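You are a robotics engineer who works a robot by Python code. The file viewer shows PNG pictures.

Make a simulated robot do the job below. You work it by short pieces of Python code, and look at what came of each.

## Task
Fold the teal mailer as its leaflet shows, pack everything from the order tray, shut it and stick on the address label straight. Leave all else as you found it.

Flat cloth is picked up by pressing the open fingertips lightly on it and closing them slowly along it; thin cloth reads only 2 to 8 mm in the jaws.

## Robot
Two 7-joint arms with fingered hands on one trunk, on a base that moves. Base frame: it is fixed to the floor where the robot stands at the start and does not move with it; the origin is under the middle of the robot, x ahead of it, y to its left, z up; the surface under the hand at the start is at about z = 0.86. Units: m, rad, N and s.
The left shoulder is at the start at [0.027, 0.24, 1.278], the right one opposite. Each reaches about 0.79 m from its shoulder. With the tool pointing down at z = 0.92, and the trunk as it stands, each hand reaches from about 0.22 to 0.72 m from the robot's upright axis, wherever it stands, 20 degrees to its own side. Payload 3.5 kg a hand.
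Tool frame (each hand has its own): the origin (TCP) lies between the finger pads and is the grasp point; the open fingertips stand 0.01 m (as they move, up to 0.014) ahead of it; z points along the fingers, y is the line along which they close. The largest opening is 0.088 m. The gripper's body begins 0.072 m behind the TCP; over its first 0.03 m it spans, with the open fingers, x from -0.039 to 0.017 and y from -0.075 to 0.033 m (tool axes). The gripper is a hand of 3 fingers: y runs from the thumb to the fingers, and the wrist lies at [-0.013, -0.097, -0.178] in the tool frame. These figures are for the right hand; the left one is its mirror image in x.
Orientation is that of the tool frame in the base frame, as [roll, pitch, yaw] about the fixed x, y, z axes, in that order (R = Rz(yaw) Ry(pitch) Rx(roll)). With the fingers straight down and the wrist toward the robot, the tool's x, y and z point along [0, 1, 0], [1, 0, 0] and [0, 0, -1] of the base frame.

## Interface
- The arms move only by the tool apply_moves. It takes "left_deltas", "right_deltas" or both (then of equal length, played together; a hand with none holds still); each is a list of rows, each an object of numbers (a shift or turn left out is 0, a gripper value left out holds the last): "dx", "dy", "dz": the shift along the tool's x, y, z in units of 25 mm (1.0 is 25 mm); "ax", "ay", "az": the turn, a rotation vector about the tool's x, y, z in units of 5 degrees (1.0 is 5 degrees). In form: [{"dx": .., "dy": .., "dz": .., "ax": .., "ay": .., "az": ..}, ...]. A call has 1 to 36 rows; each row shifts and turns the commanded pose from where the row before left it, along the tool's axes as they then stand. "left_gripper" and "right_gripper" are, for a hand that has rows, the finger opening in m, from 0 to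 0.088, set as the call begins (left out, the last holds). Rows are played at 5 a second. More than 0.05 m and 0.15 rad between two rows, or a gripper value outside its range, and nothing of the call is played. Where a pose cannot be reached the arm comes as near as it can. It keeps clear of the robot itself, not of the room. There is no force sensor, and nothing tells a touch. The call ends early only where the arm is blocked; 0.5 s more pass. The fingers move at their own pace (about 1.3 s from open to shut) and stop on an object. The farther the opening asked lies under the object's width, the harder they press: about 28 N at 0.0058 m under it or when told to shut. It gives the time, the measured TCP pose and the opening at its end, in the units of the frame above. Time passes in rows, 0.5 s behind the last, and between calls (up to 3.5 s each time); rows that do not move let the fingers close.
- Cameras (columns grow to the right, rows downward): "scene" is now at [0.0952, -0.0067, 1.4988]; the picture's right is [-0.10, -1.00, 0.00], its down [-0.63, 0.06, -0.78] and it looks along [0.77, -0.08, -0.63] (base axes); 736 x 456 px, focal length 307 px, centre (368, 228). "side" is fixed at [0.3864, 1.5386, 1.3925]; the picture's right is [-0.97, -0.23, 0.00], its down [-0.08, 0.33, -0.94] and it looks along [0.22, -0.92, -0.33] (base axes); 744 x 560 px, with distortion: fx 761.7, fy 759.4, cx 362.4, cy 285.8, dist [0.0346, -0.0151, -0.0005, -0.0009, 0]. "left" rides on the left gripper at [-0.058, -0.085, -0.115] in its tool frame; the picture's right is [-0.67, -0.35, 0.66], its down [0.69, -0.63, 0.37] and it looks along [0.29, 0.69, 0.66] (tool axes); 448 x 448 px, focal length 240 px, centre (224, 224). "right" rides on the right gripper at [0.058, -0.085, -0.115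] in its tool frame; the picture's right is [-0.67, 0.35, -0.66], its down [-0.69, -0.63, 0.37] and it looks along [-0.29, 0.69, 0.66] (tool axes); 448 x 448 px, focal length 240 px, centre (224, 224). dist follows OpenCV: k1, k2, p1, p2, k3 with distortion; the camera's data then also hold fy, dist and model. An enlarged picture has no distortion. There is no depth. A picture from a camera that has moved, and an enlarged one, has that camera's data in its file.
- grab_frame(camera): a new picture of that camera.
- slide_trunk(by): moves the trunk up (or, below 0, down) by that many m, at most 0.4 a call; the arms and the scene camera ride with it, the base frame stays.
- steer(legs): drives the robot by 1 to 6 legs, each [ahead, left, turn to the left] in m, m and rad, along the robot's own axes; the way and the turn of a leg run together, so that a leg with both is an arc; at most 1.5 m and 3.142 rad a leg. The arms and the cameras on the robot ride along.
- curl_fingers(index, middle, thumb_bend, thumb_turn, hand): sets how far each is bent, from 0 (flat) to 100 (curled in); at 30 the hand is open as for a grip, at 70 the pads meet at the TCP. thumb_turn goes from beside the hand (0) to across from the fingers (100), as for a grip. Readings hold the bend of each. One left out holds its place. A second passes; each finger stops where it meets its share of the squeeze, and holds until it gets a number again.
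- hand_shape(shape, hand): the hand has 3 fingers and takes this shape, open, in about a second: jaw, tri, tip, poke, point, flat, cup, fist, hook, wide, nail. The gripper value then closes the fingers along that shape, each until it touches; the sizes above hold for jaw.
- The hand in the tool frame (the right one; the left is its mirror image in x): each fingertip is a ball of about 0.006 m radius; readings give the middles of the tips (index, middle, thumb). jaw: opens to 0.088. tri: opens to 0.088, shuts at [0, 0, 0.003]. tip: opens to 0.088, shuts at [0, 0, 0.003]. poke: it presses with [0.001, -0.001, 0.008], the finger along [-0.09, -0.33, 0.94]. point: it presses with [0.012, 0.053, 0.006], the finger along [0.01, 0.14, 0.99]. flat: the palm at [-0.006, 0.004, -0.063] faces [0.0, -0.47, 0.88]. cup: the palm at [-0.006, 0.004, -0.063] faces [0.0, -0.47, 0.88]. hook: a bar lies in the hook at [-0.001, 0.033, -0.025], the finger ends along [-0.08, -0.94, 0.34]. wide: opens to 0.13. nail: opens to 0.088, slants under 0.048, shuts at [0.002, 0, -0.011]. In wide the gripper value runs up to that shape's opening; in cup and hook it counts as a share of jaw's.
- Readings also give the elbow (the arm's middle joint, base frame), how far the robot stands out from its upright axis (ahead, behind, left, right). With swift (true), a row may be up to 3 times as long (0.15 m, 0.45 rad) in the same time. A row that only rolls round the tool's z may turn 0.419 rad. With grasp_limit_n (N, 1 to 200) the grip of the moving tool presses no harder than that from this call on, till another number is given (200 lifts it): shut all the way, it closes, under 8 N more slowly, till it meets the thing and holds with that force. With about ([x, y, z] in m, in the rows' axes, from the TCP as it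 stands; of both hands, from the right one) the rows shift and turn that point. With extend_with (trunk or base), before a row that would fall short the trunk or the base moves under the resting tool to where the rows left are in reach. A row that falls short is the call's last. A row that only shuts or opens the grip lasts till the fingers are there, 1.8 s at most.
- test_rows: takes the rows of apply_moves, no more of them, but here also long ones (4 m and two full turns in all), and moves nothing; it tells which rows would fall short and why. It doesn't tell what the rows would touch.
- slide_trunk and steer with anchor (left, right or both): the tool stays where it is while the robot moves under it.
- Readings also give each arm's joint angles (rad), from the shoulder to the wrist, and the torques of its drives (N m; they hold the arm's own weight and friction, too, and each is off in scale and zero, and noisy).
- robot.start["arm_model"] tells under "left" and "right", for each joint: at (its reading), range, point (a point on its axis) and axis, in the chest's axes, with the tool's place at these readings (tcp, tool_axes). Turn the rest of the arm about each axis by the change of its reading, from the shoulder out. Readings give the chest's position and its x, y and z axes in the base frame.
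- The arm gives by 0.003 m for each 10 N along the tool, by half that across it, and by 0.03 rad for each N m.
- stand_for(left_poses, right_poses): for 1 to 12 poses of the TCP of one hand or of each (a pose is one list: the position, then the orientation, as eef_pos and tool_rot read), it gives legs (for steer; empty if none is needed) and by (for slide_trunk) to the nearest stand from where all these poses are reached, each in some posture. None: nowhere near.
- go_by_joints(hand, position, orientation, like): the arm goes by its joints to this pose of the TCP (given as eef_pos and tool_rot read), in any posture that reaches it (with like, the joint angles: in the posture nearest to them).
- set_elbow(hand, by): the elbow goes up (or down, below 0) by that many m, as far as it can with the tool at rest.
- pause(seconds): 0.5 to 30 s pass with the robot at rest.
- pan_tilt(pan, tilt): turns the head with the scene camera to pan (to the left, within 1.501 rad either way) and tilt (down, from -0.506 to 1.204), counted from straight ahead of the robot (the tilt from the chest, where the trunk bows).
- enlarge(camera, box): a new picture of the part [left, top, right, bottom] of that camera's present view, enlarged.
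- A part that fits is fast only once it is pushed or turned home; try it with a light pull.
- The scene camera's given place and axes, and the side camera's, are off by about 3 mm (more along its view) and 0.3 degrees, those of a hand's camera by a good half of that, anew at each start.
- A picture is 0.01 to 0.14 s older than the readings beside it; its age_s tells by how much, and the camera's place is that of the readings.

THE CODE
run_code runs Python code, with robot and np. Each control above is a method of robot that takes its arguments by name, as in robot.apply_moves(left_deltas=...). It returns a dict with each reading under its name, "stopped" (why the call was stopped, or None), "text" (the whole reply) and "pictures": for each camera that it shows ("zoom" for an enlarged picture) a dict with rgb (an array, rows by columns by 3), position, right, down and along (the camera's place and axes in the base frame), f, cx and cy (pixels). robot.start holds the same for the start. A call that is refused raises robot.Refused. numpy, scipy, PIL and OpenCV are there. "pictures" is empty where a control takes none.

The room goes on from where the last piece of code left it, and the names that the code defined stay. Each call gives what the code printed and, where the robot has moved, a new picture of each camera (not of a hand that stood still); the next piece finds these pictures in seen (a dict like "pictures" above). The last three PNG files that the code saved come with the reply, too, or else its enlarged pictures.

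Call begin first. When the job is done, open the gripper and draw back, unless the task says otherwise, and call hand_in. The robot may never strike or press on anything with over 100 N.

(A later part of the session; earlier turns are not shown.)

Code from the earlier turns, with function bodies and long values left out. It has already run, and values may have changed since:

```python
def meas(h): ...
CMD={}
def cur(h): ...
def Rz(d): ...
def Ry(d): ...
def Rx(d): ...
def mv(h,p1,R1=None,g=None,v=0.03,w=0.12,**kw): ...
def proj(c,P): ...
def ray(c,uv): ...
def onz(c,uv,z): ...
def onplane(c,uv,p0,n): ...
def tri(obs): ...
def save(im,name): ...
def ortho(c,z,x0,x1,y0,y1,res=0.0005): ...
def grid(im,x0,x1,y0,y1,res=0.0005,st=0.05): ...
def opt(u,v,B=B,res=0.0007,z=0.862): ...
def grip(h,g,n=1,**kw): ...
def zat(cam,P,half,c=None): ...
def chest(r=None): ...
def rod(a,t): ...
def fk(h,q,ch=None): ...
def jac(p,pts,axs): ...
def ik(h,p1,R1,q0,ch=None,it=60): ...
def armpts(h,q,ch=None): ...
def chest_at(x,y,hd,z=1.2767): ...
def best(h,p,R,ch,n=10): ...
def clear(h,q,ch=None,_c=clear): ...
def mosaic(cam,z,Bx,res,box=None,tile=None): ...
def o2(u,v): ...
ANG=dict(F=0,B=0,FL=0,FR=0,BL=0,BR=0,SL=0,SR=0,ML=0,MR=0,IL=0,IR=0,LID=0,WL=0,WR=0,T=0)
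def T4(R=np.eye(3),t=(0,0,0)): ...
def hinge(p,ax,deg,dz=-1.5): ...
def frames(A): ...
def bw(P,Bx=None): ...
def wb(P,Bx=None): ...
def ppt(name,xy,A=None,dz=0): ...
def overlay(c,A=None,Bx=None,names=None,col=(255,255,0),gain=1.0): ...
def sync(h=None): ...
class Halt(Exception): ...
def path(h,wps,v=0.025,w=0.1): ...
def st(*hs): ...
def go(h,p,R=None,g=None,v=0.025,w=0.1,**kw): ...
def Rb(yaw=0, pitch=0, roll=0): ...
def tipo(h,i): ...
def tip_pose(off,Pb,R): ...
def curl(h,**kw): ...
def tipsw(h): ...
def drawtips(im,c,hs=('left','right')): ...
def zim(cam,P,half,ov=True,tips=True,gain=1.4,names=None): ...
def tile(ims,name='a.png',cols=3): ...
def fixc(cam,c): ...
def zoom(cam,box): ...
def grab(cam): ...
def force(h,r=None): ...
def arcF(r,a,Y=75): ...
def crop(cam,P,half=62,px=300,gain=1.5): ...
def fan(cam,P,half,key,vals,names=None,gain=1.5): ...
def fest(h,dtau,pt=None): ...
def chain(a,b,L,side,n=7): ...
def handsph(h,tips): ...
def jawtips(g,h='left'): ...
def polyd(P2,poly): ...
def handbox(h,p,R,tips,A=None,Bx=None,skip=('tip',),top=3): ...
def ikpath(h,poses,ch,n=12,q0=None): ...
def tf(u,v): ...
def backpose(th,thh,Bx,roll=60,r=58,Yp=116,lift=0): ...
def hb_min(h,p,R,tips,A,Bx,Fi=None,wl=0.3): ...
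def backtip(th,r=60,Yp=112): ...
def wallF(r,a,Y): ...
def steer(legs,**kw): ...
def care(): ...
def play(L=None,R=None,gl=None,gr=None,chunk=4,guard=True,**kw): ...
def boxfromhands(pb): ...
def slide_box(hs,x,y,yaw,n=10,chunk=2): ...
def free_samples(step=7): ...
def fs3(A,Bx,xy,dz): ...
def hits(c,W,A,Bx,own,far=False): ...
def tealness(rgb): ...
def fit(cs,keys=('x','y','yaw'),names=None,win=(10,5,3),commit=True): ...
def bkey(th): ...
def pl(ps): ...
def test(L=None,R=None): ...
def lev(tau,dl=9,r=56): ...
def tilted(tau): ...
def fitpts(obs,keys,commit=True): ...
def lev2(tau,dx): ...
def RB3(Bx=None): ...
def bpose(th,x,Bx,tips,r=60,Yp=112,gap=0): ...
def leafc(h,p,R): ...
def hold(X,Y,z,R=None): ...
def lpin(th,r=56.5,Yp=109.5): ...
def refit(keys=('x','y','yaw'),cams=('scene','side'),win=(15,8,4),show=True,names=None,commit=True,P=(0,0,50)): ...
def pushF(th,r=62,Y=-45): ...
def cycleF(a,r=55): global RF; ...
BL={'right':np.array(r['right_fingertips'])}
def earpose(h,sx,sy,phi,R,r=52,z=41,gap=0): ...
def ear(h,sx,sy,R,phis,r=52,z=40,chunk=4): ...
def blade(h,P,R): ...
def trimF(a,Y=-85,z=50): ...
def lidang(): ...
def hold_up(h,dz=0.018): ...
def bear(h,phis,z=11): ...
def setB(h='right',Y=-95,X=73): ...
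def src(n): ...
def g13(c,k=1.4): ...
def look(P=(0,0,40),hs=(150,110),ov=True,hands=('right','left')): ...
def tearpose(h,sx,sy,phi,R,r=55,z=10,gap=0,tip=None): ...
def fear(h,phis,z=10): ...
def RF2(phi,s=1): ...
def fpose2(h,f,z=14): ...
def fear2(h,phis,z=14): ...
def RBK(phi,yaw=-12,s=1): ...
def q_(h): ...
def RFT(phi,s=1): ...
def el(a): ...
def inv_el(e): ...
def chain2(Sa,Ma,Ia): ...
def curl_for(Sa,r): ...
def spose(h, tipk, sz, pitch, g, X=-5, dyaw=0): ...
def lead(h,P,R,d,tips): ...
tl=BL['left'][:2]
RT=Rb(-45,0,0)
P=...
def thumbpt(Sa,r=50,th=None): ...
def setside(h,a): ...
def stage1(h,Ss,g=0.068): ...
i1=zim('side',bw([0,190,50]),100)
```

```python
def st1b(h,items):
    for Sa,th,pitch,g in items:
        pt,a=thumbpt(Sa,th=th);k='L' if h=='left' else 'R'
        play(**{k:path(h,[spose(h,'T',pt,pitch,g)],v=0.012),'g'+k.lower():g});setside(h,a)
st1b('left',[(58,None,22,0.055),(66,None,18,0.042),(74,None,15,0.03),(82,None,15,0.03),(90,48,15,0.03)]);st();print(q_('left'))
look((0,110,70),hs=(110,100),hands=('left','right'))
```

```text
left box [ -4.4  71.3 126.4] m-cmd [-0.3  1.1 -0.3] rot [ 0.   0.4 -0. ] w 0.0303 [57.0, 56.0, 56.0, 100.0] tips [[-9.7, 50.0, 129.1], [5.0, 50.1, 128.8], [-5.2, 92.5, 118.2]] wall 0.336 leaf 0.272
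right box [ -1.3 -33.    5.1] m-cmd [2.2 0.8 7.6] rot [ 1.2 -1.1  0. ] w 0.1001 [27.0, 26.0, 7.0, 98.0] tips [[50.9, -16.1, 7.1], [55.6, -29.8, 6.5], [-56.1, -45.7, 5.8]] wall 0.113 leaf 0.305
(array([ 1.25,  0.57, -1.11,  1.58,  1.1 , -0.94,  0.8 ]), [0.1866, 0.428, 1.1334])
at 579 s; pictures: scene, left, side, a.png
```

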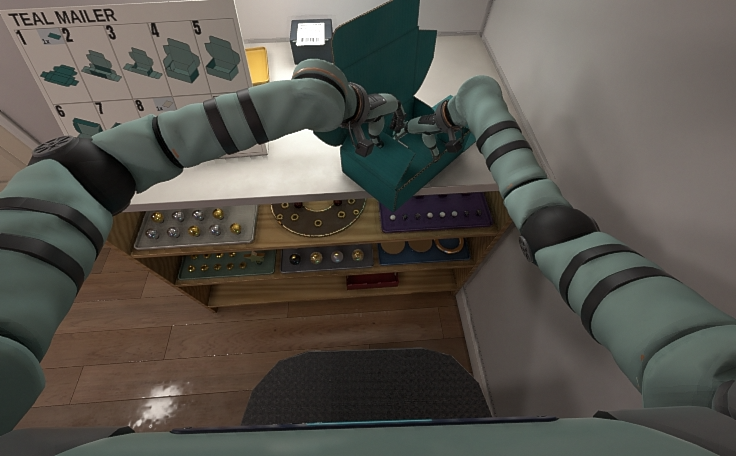

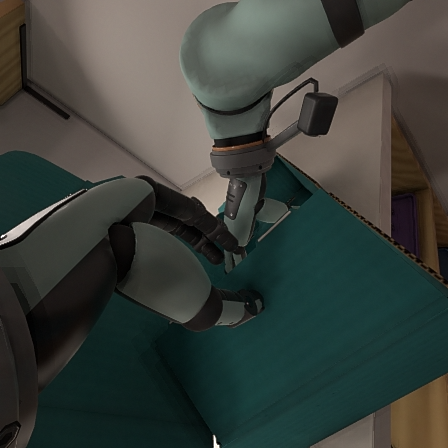

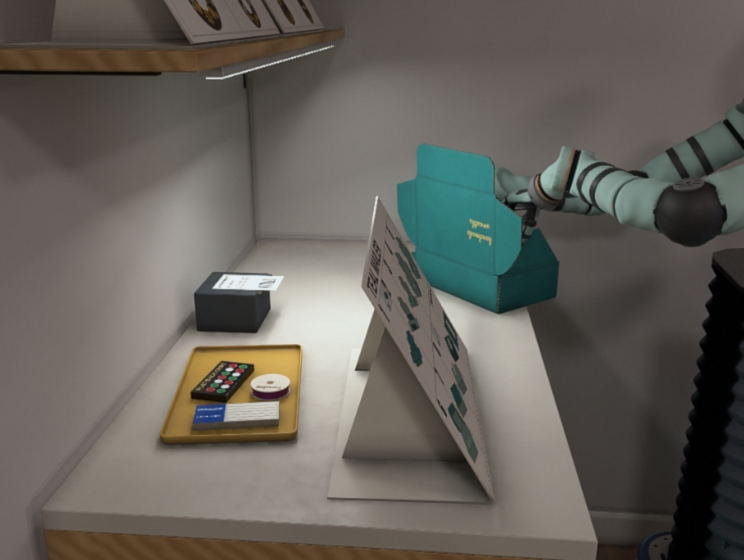

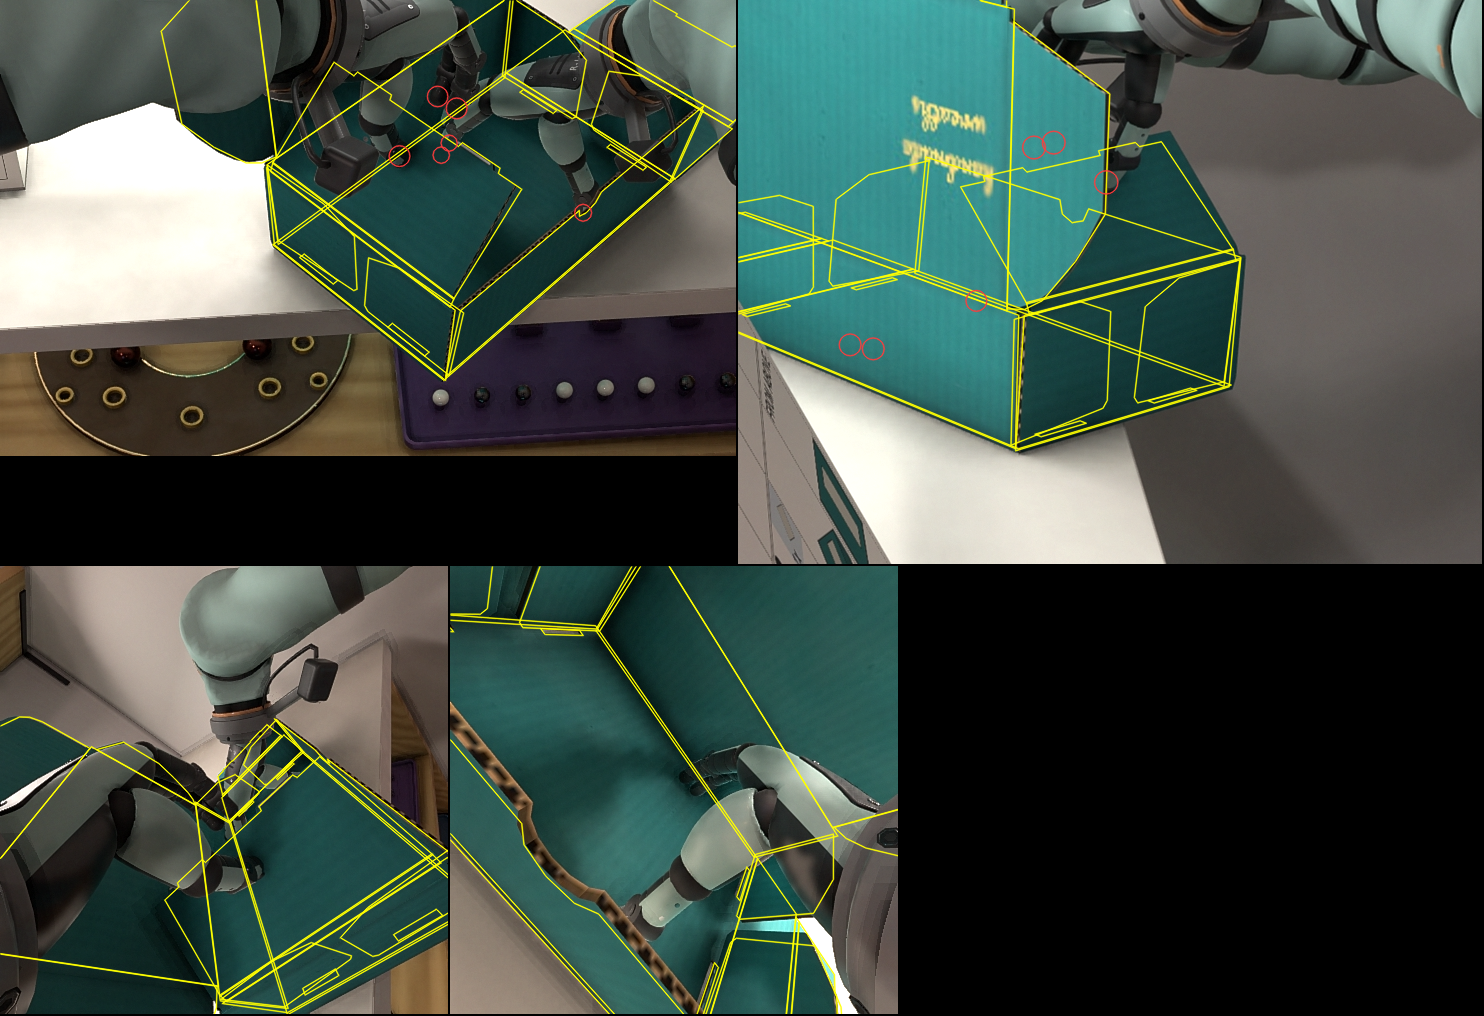

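```python
def inpt(th,r,Sa=90,off=9):
    Ma=min(th*0.52,90);p0,p1,p2,d,n,_,_=chain2(Sa,Ma,th-Ma);return p2+r*d+off*n,(Sa,Ma,th-Ma)
def mv(h,pose,g=None,v=0.012,**kw):
    k='L' if h=='left' else 'R';return play(**{k:path(h,[pose],v=v),'g'+k.lower():g},**kw)
for th,r,pitch,g in ((58,47,20,0.03),(68,42,22,0.02),(78,35,20,0.012),(80,33,10,0.012)):
    pt,a=inpt(th,r);mv('left',spose('left','T',pt,pitch,g),g);setside('left',a)
st();print(inpt(80,57)[0])
look((0,90,70),hs=(100,100),hands=('left','right'))
```

```text
left box [-5.1 76.9 97.7] m-cmd [ 0.1 -0.2  0.9] rot [-0.2  0.3 -0.3] w 0.0121 [71.0, 68.0, 78.0, 100.0] tips [[-9.3, 69.7, 97.1], [3.6, 66.8, 97.6], [-6.1, 78.2, 99.0]] wall 0.339 leaf 0.265
right box [ -1.  -33.6   3.6] m-cmd [2.8 0.6 6.1] rot [ 1.1 -1.1  0.1] w 0.1009 [27.0, 26.0, 5.0, 97.0] tips [[51.1, -16.7, 5.5], [55.7, -31.4, 4.8], [-56.8, -43.1, 5.3]] wall 0.113 leaf 0.305
[64.8133 95.9219]
at 582 s; pictures: scene, left, side, a.png
```

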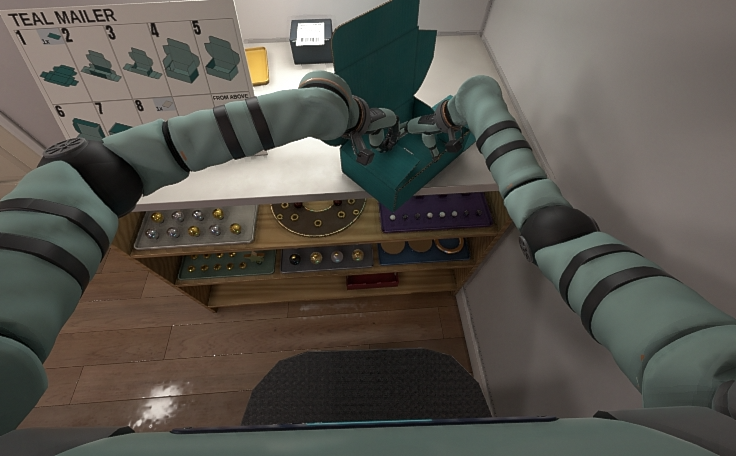

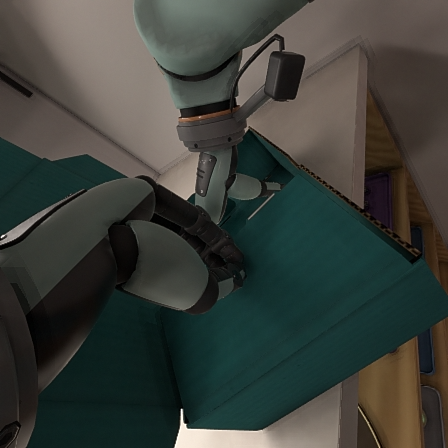

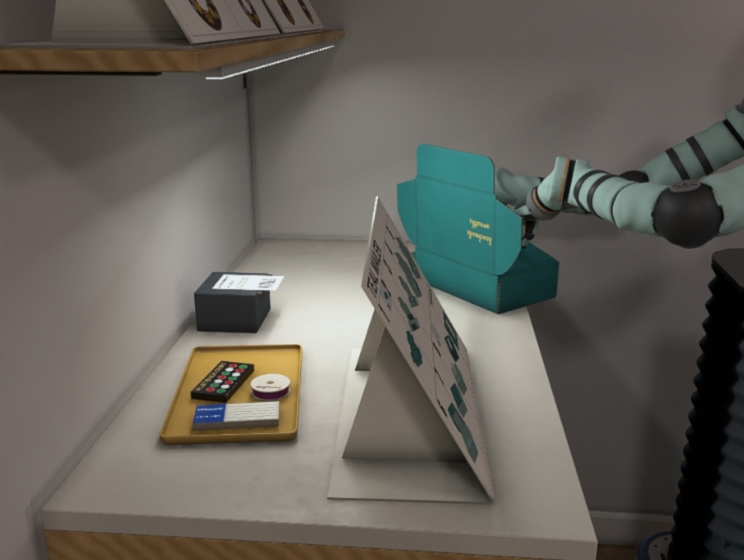

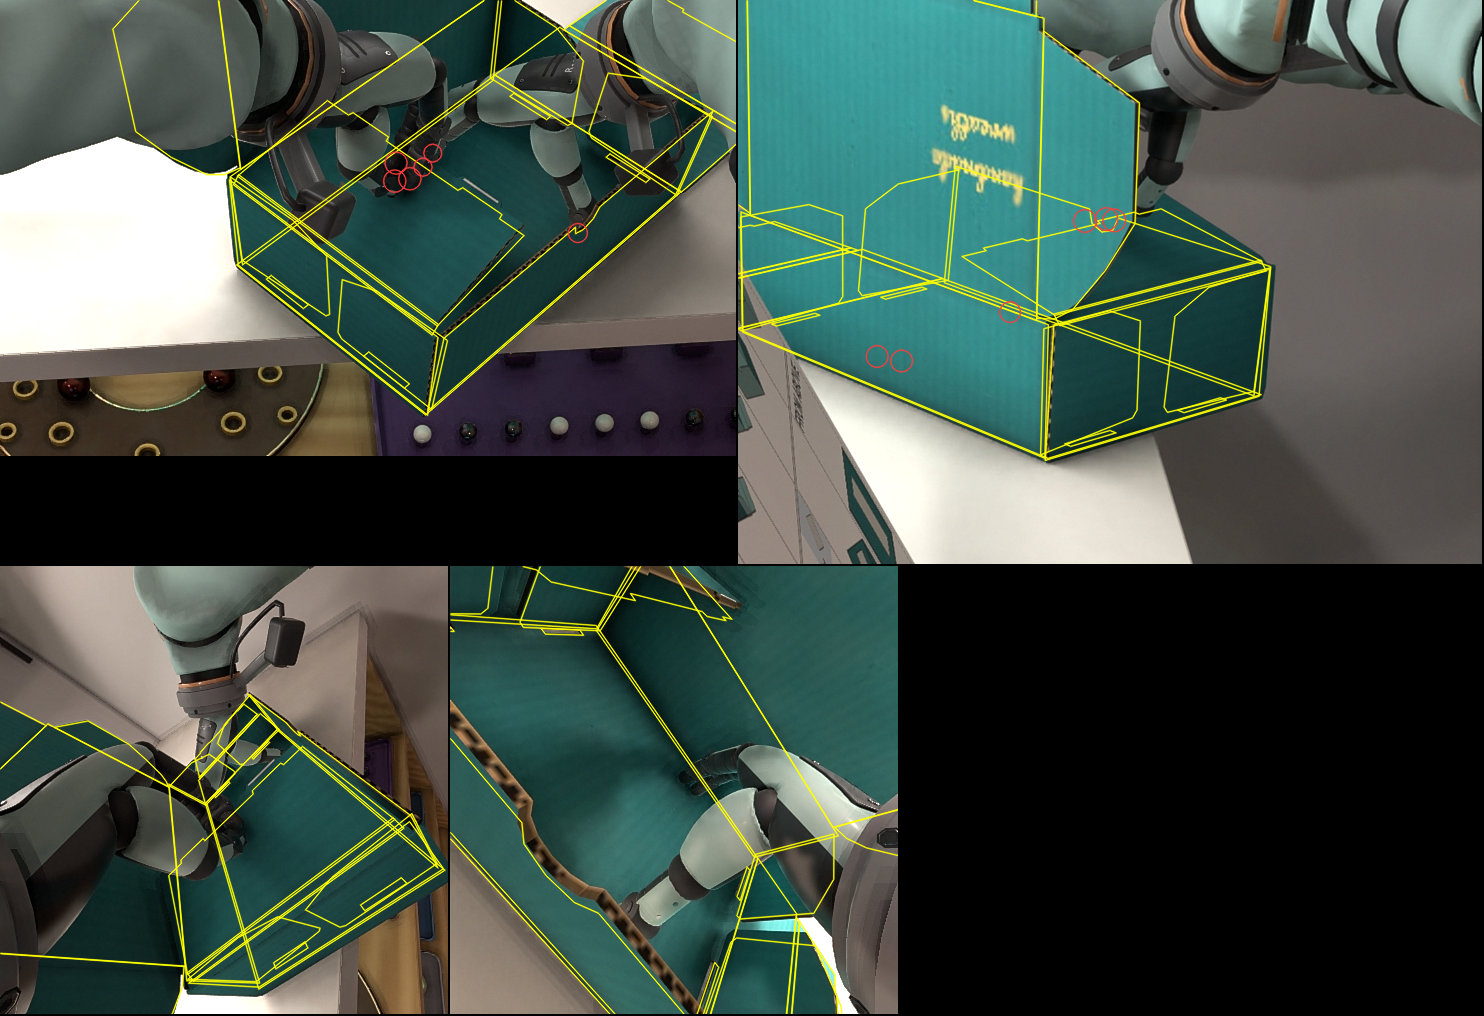

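```python
def vpose(h,th,r=47,zt=32,st_=133.2,X=-5):
    F,a=inpt(th,r);T=np.array([st_,zt]);dv=F-T;d=np.linalg.norm(dv);pitch=np.degrees(np.arctan2(dv[1],-dv[0]))
    g=(d-12)/1000;return spose(h,'F',F,pitch,g,X=X),g,pitch,a
for th in (85,100,120,140,160,170,180): print(th,inpt(th,47)[0].round(),np.round(vpose('left',th)[1:3],3))
F,a=inpt(82,52)
for pitch,g in ((3,0.03),(2,0.05),(2,0.075)):
    mv('left',spose('left','F',F,pitch,g),g);st('left')
F,a=inpt(84,50)
mv('left',spose('left','F',F,20,0.075));st('left')
F,a=inpt(86,48);setside('left',a)
mv('left',spose('left','F',F,40,0.075));st('left');print(q_('left'))
look((0,100,60),hs=(100,100),hands=('left','right'))
```

```text
85 [73. 90.] [ 0.072 44.007]
100 [71. 77.] [ 0.065 35.769]
120 [73. 60.] [ 0.054 24.54 ]
140 [80. 44.] [ 0.042 12.804]
160 [93. 32.] [ 0.028 -0.025]
170 [100.  28.] [ 0.021 -7.319]
180 [108.  25.] [  0.014 -15.003]
left box [-4.3 91.9 95.9] m-cmd [-0.8  1.6  0.8] rot [ 0.3  0.1 -0.2] w 0.0361 [51.0, 52.0, 56.0, 100.0] tips [[-9.4, 63.8, 94.2], [4.6, 64.7, 94.3], [-3.3, 114.1, 93.7]] wall 0.346 leaf 0.269
left box [ -4.9 101.6  95.3] m-cmd [-1.   1.   0.2] rot [ 0.1  0.1 -0.1] w 0.0491 [45.0, 47.0, 49.0, 100.0] tips [[-9.7, 67.6, 92.9], [3.8, 70.4, 93.2], [-5.5, 133.0, 91.8]] wall 0.354 leaf 0.268
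left box [ -5.3 115.6  94.5] m-cmd [-2.5  1.7 -0.2] rot [ 0.1  0.1 -0.1] w 0.0748 [35.0, 36.0, 36.0, 98.0] tips [[-10.8, 70.7, 93.4], [2.9, 71.3, 92.9], [-5.1, 161.0, 91.8]] wall 0.363 leaf 0.267
left box [ -6.4 114.1  78.9] m-cmd [-2.2  0.1 -0.2] rot [ 0.2  0.2 -0.2] w 0.0757 [36.0, 34.0, 36.0, 98.0] tips [[-11.7, 72.9, 90.5], [3.2, 70.4, 90.5], [-6.0, 156.4, 62.5]] wall 0.372 leaf 0.251
left box [ -4.3 107.8  63.1] m-cmd [-0.   1.  -0.5] rot [-0.   0.1  0.1] w 0.0746 [36.0, 36.0, 36.0, 98.0] tips [[-9.4, 73.2, 88.2], [4.7, 73.1, 88.1], [-4.2, 141.8, 33.0]] wall 0.38 leaf 0.228
(array([ 0.7 ,  0.55, -0.9 ,  1.71,  0.29, -0.42,  0.77]), [0.086, 0.4595, 1.0009])
at 588 s; pictures: scene, left, side, a.png
```

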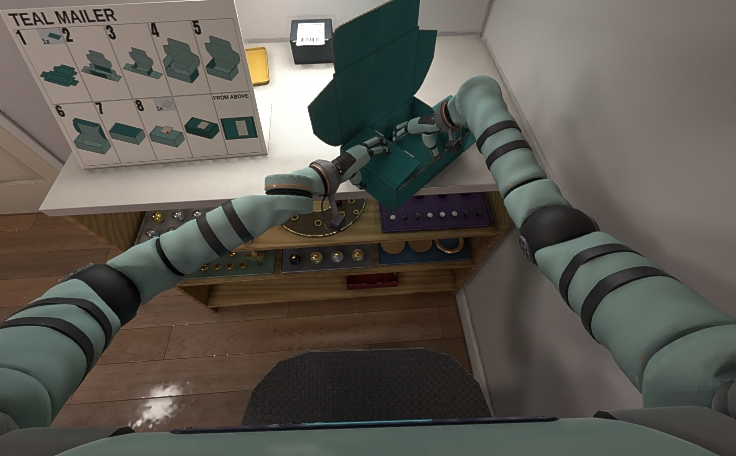

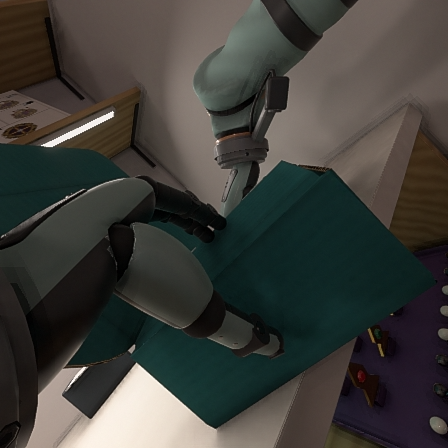

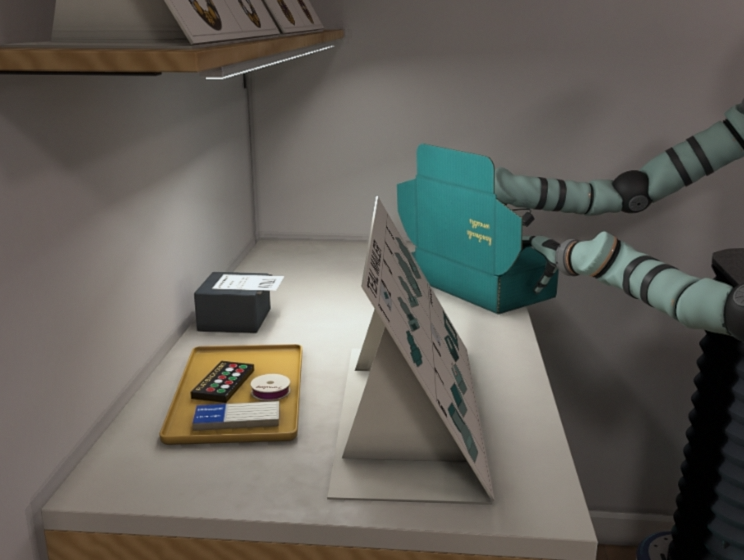

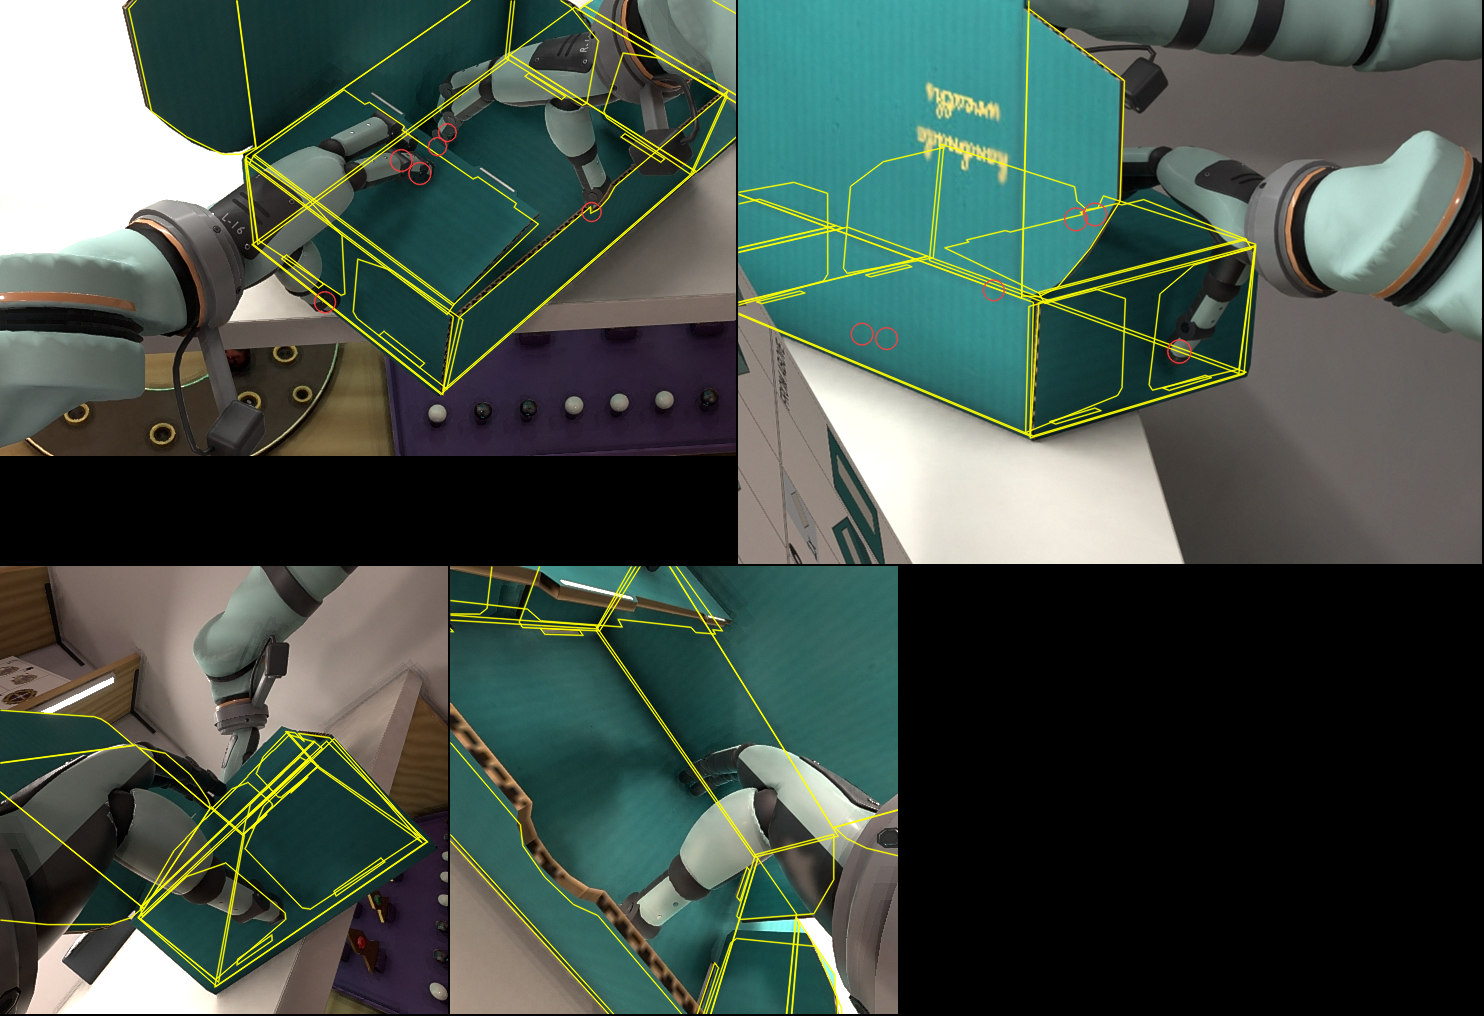

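```python
def vstep(h,ths,**kw):
    for th in ths:
        pose,g,pitch,a=vpose(h,th,r=np.interp(th,[90,180],[48,46]),zt=np.interp(th,[90,140,180],[32,30,27]),**kw)
        mv(h,pose,g);setside(h,a)
vstep('left',(95,104,113));st('left');i1=zim('scene',bw([0,100,50]),90)
vstep('left',(122,131,140,149));st()
tile([i1,zim('scene',bw([0,100,50]),90),overlay(grab('left'),gain=1.5),overlay(grab('right'),gain=1.5)],cols=2)
```

```text
left box [ -4.8 105.5  49.8] m-cmd [-1.4  1.5 -1.1] rot [0.1 0.1 0.1] w 0.058 [44.0, 44.0, 43.0, 100.0] tips [[-9.6, 74.2, 63.3], [4.3, 73.2, 63.9], [-5.5, 132.4, 31.2]] wall 0.371 leaf 0.231
left box [ -4.2 111.2  36.3] m-cmd [-0.4  1.5 -0.5] rot [ 0.1 -0.2  0.1] w 0.0375 [52.0, 52.0, 55.0, 100.0] tips [[-9.0, 85.4, 38.2], [5.1, 85.2, 38.5], [-4.3, 132.7, 30.4]] wall 0.364 leaf 0.24
right box [ -0.7 -33.    3.4] m-cmd [2.6 1.3 5.9] rot [ 1.2 -1.  -0. ] w 0.0997 [27.0, 26.0, 10.0, 97.0] tips [[51.6, -16.2, 5.3], [57.0, -31.1, 4.6], [-57.7, -42.4, 4.7]] wall 0.114 leaf 0.305
at 593 s; pictures: scene, left, side, a.png
```

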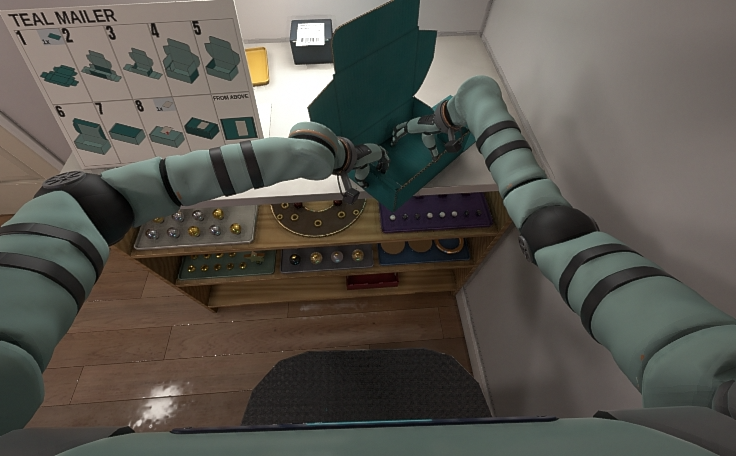

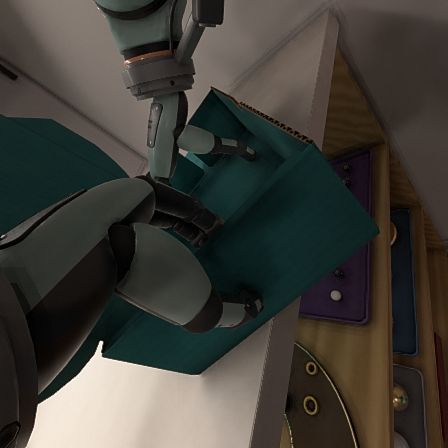

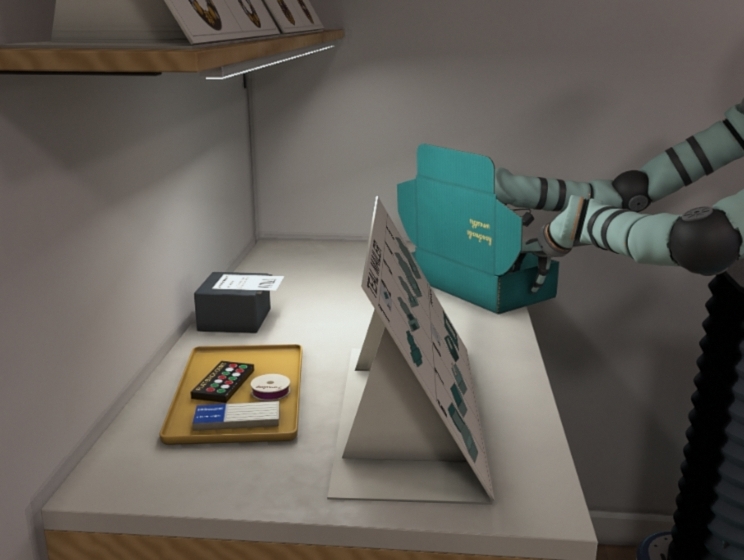

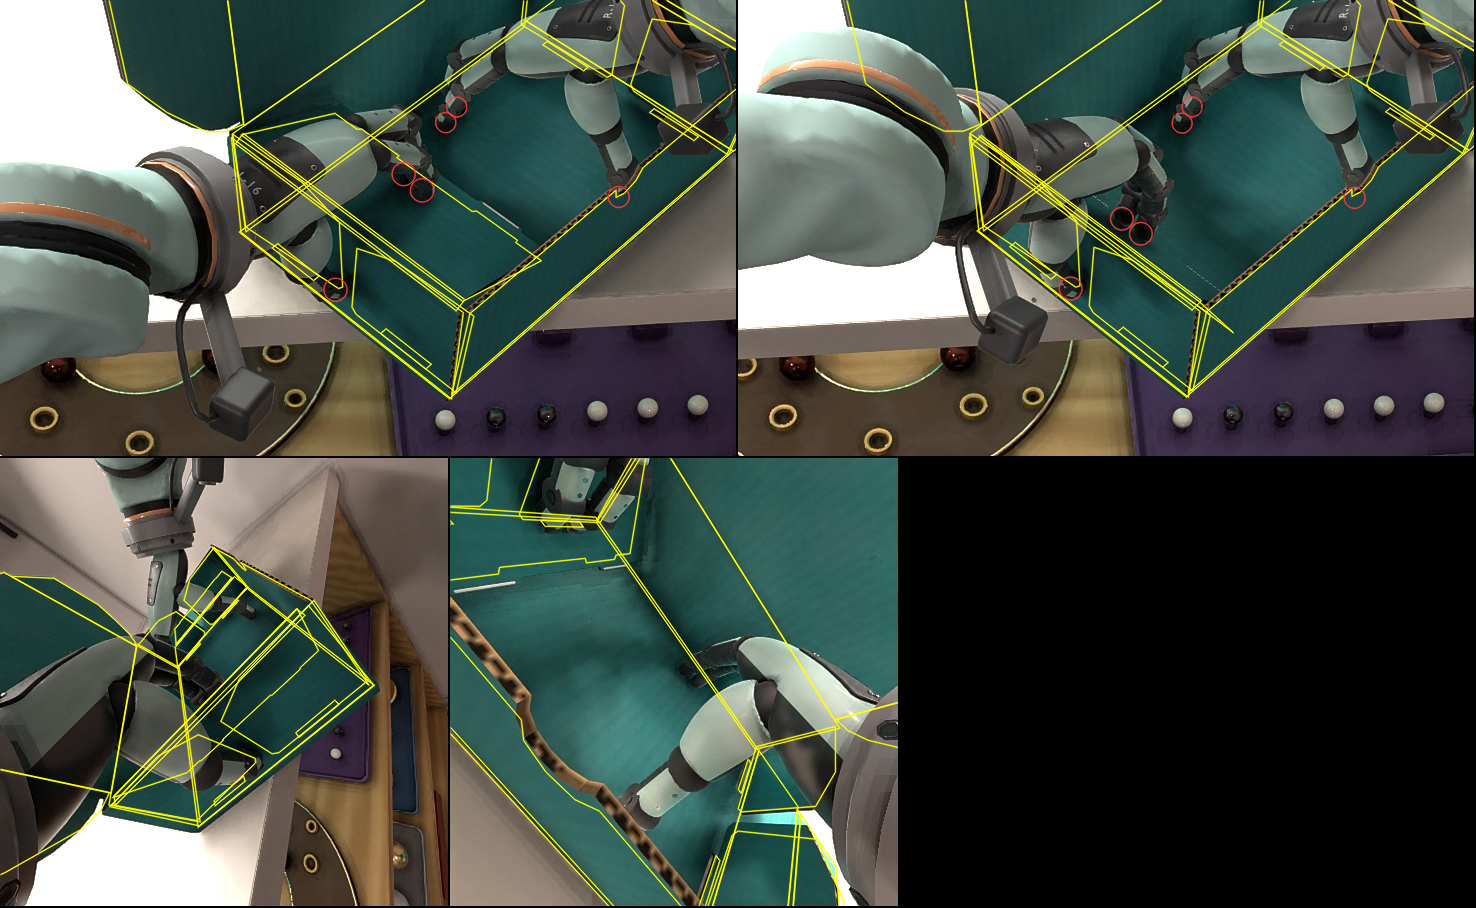

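```python
vstep('left',(157,164));st('left');i1=g13(zat('right',bw([0,105,15]),120),1.5)
vstep('left',(171,178));st('left');i2=g13(zat('right',bw([0,105,15]),120),1.5)
pose,g,pitch,a=vpose('left',180,r=46,zt=27,st_=132.7);print(g,pitch)
mv('left',pose,0.006);play(L=[pose]*3);st();setside('left',a)
i3=g13(zat('right',bw([0,105,15]),120),1.5)
tile([i1,i2,i3,zim('scene',bw([0,100,50]),90),zim('side',bw([0,120,40]),70)],cols=3)
```

```text
left box [ -3.9 116.3  33.3] m-cmd [-0.5  1.8  0.8] rot [-0.1  0.1  0.1] w 0.0235 [60.0, 59.0, 61.0, 100.0] tips [[-9.0, 98.9, 31.7], [5.5, 98.1, 32.3], [-4.0, 130.7, 30.0]] wall 0.367 leaf 0.241
left box [ -4.6 118.5  33.4] m-cmd [ 1.3 -0.6  3.5] rot [-0.4 -0.7  0.2] w 0.0202 [61.0, 60.0, 63.0, 100.0] tips [[-11.4, 102.1, 30.8], [4.9, 100.7, 31.3], [-5.8, 130.7, 31.8]] wall 0.367 leaf 0.244
0.012509997960016235 -1.6365770416167247
left box [ -4.5 118.8  34. ] m-cmd [ 1.6 -0.7  4.4] rot [-0.5 -0.7 -0. ] w 0.0197 [61.0, 60.0, 63.0, 100.0] tips [[-7.7, 102.3, 31.3], [6.3, 100.7, 31.3], [-5.6, 131.0, 32.5]] wall 0.365 leaf 0.245
right box [ -1.  -33.3   3.3] m-cmd [2.6 0.9 5.8] rot [ 1.2 -1.1  0.2] w 0.101 [27.0, 26.0, 7.0, 97.0] tips [[51.2, -16.3, 5.3], [56.7, -31.2, 4.5], [-56.6, -43.1, 3.9]] wall 0.113 leaf 0.305
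at 598 s; pictures: scene, left, side, a.png
```

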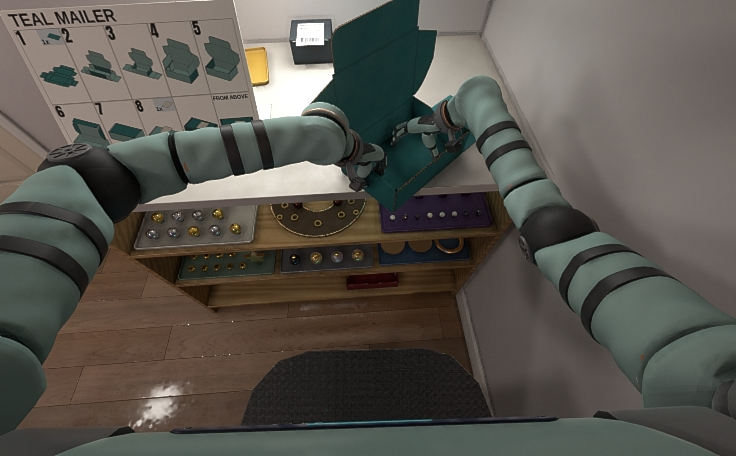

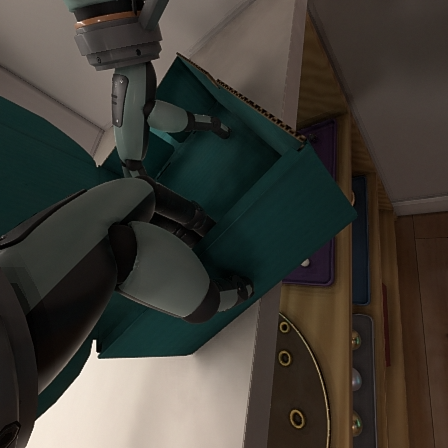

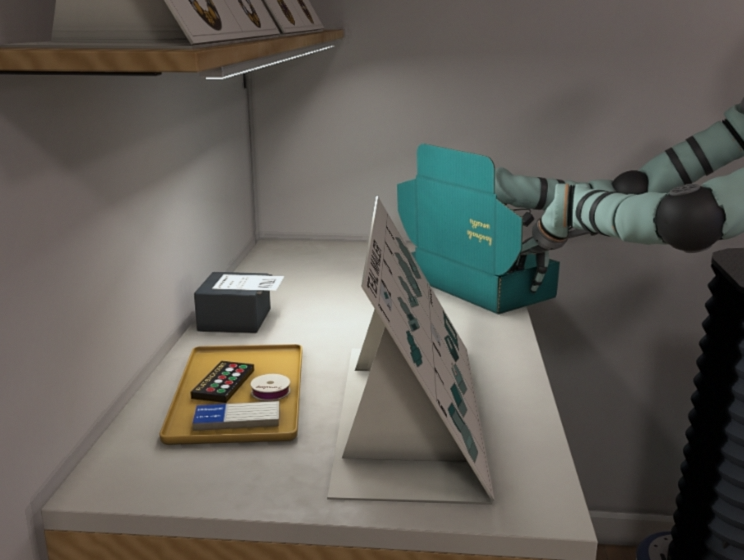

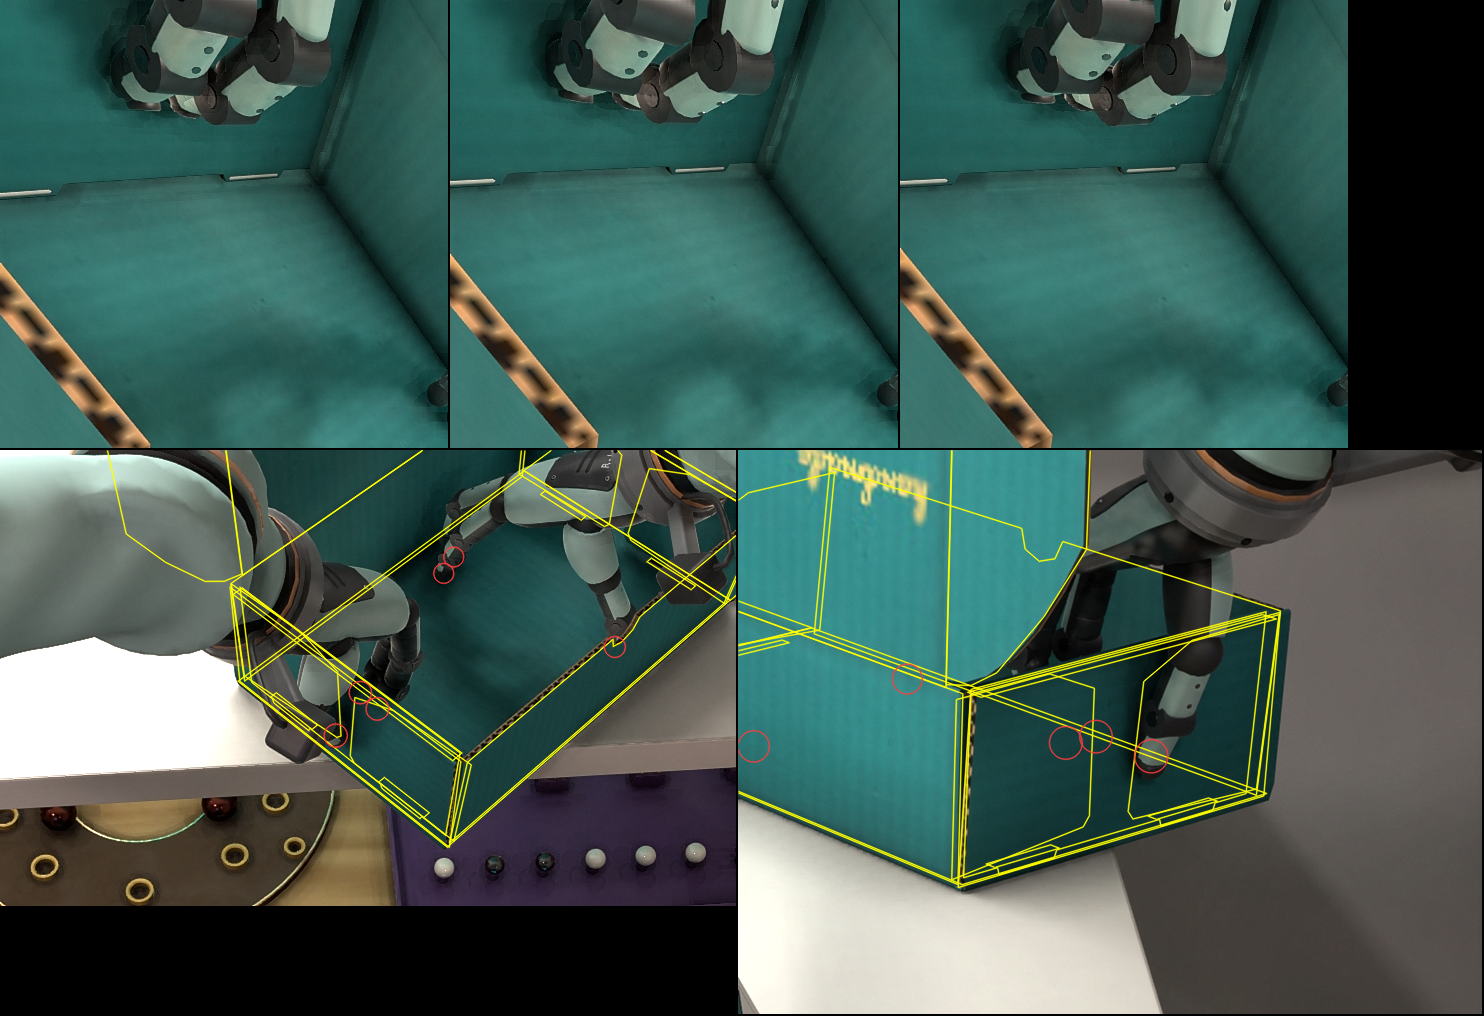

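```python
ims=[]
for k in range(3):
    p,R=CMD['left'];play(L=[(p+[0,0,0.0025],R)]*2);st('left');ims.append(g13(zat('right',bw([0,110,10]),90),1.6))
tile(ims)
```

```text
left box [ -4.5 119.2  34.3] m-cmd [ 1.3 -0.4  2.2] rot [-0.3 -0.5 -0. ] w 0.0194 [61.0, 60.0, 63.0, 100.0] tips [[-7.7, 102.7, 31.5], [6.3, 101.1, 31.5], [-5.5, 131.4, 32.8]] wall 0.365 leaf 0.246
left box [ -4.8 118.7  33. ] m-cmd [ 1.4 -1.  -1.6] rot [-0.3 -0.4 -0. ] w 0.0186 [62.0, 61.0, 63.0, 100.0] tips [[-8.2, 102.7, 29.7], [4.8, 101.3, 30.4], [-5.9, 130.9, 31.5]] wall 0.367 leaf 0.244
left box [ -5.  122.1  34.3] m-cmd [-1.3  1.1 -2.8] rot [-0.2 -0.2 -0.1] w 0.0173 [64.0, 63.0, 64.0, 100.0] tips [[-8.5, 107.9, 32.9], [4.9, 106.9, 31.7], [-4.4, 132.9, 34.2]] wall 0.368 leaf 0.244
at 600 s; pictures: scene, side, a.png
```

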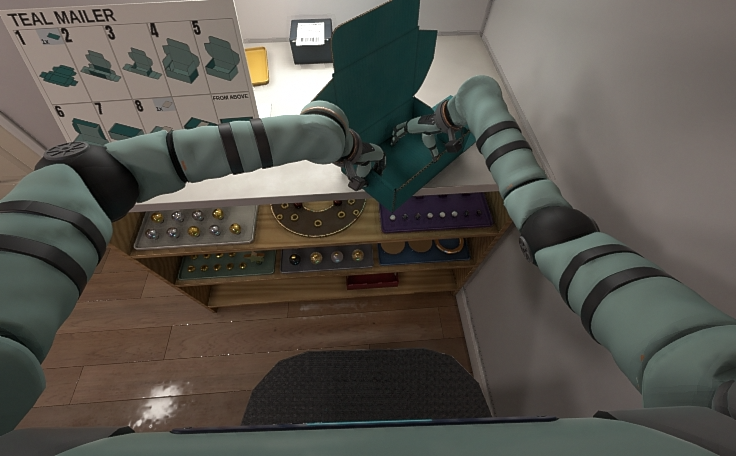

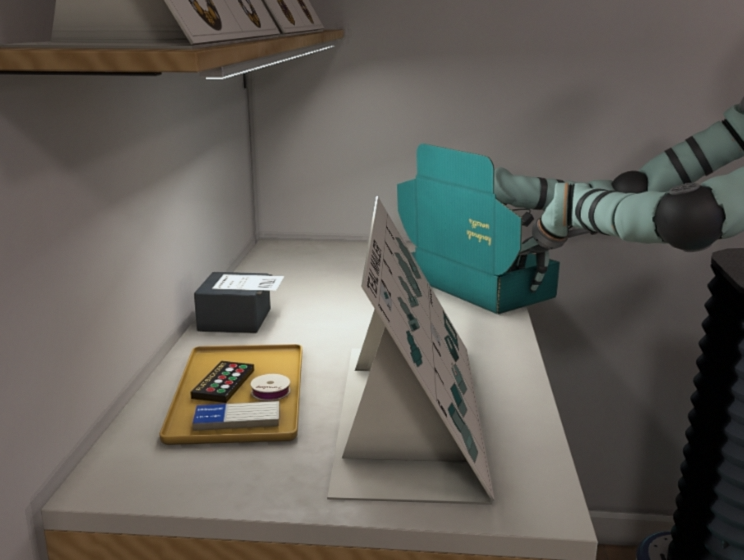

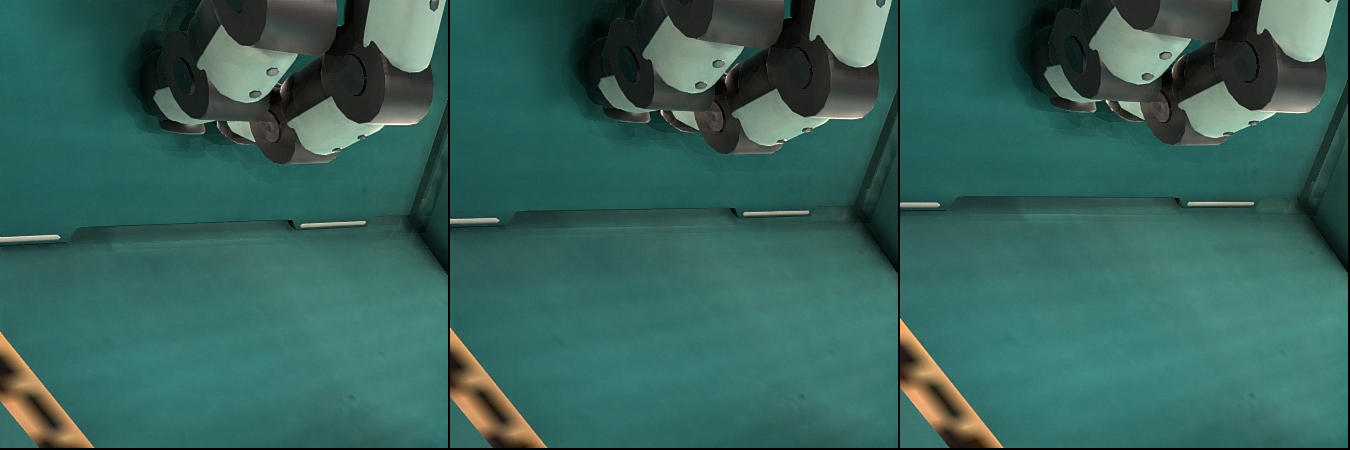

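```python
c=zat('right',bw([40,112,3]),40);i1=overlay(c,gain=1.8,names=['base'])
c=zat('right',bw([-38,112,3]),40);i2=overlay(c,gain=1.8,names=['base'])
c=zat('left',bw([-78,120,70]),60);i3=g13(c,1.8)
c=zat('scene',bw([-78,120,60]),30);i4=g13(c,2.0)
c=zat('side',bw([40,124,40]),45);i5=overlay(c,gain=1.6,names=['base','SL'])
tile([i1,i2,i3,i4,i5]);st()
```

```text
left box [ -5.  122.1  34.3] m-cmd [-1.3  1.1 -2.8] rot [-0.2 -0.2 -0.1] w 0.0173 [64.0, 63.0, 64.0, 100.0] tips [[-8.5, 107.9, 32.9], [4.9, 106.9, 31.7], [-4.4, 132.9, 34.2]] wall 0.368 leaf 0.244
right box [ -0.1 -33.2   3.7] m-cmd [3.1 1.6 6.2] rot [ 1.3 -1.1  0.3] w 0.1007 [27.0, 26.0, 7.0, 97.0] tips [[52.0, -16.1, 5.8], [57.5, -31.0, 5.0], [-55.2, -41.9, 4.4]] wall 0.114 leaf 0.304
at 602 s; pictures: a.png
```

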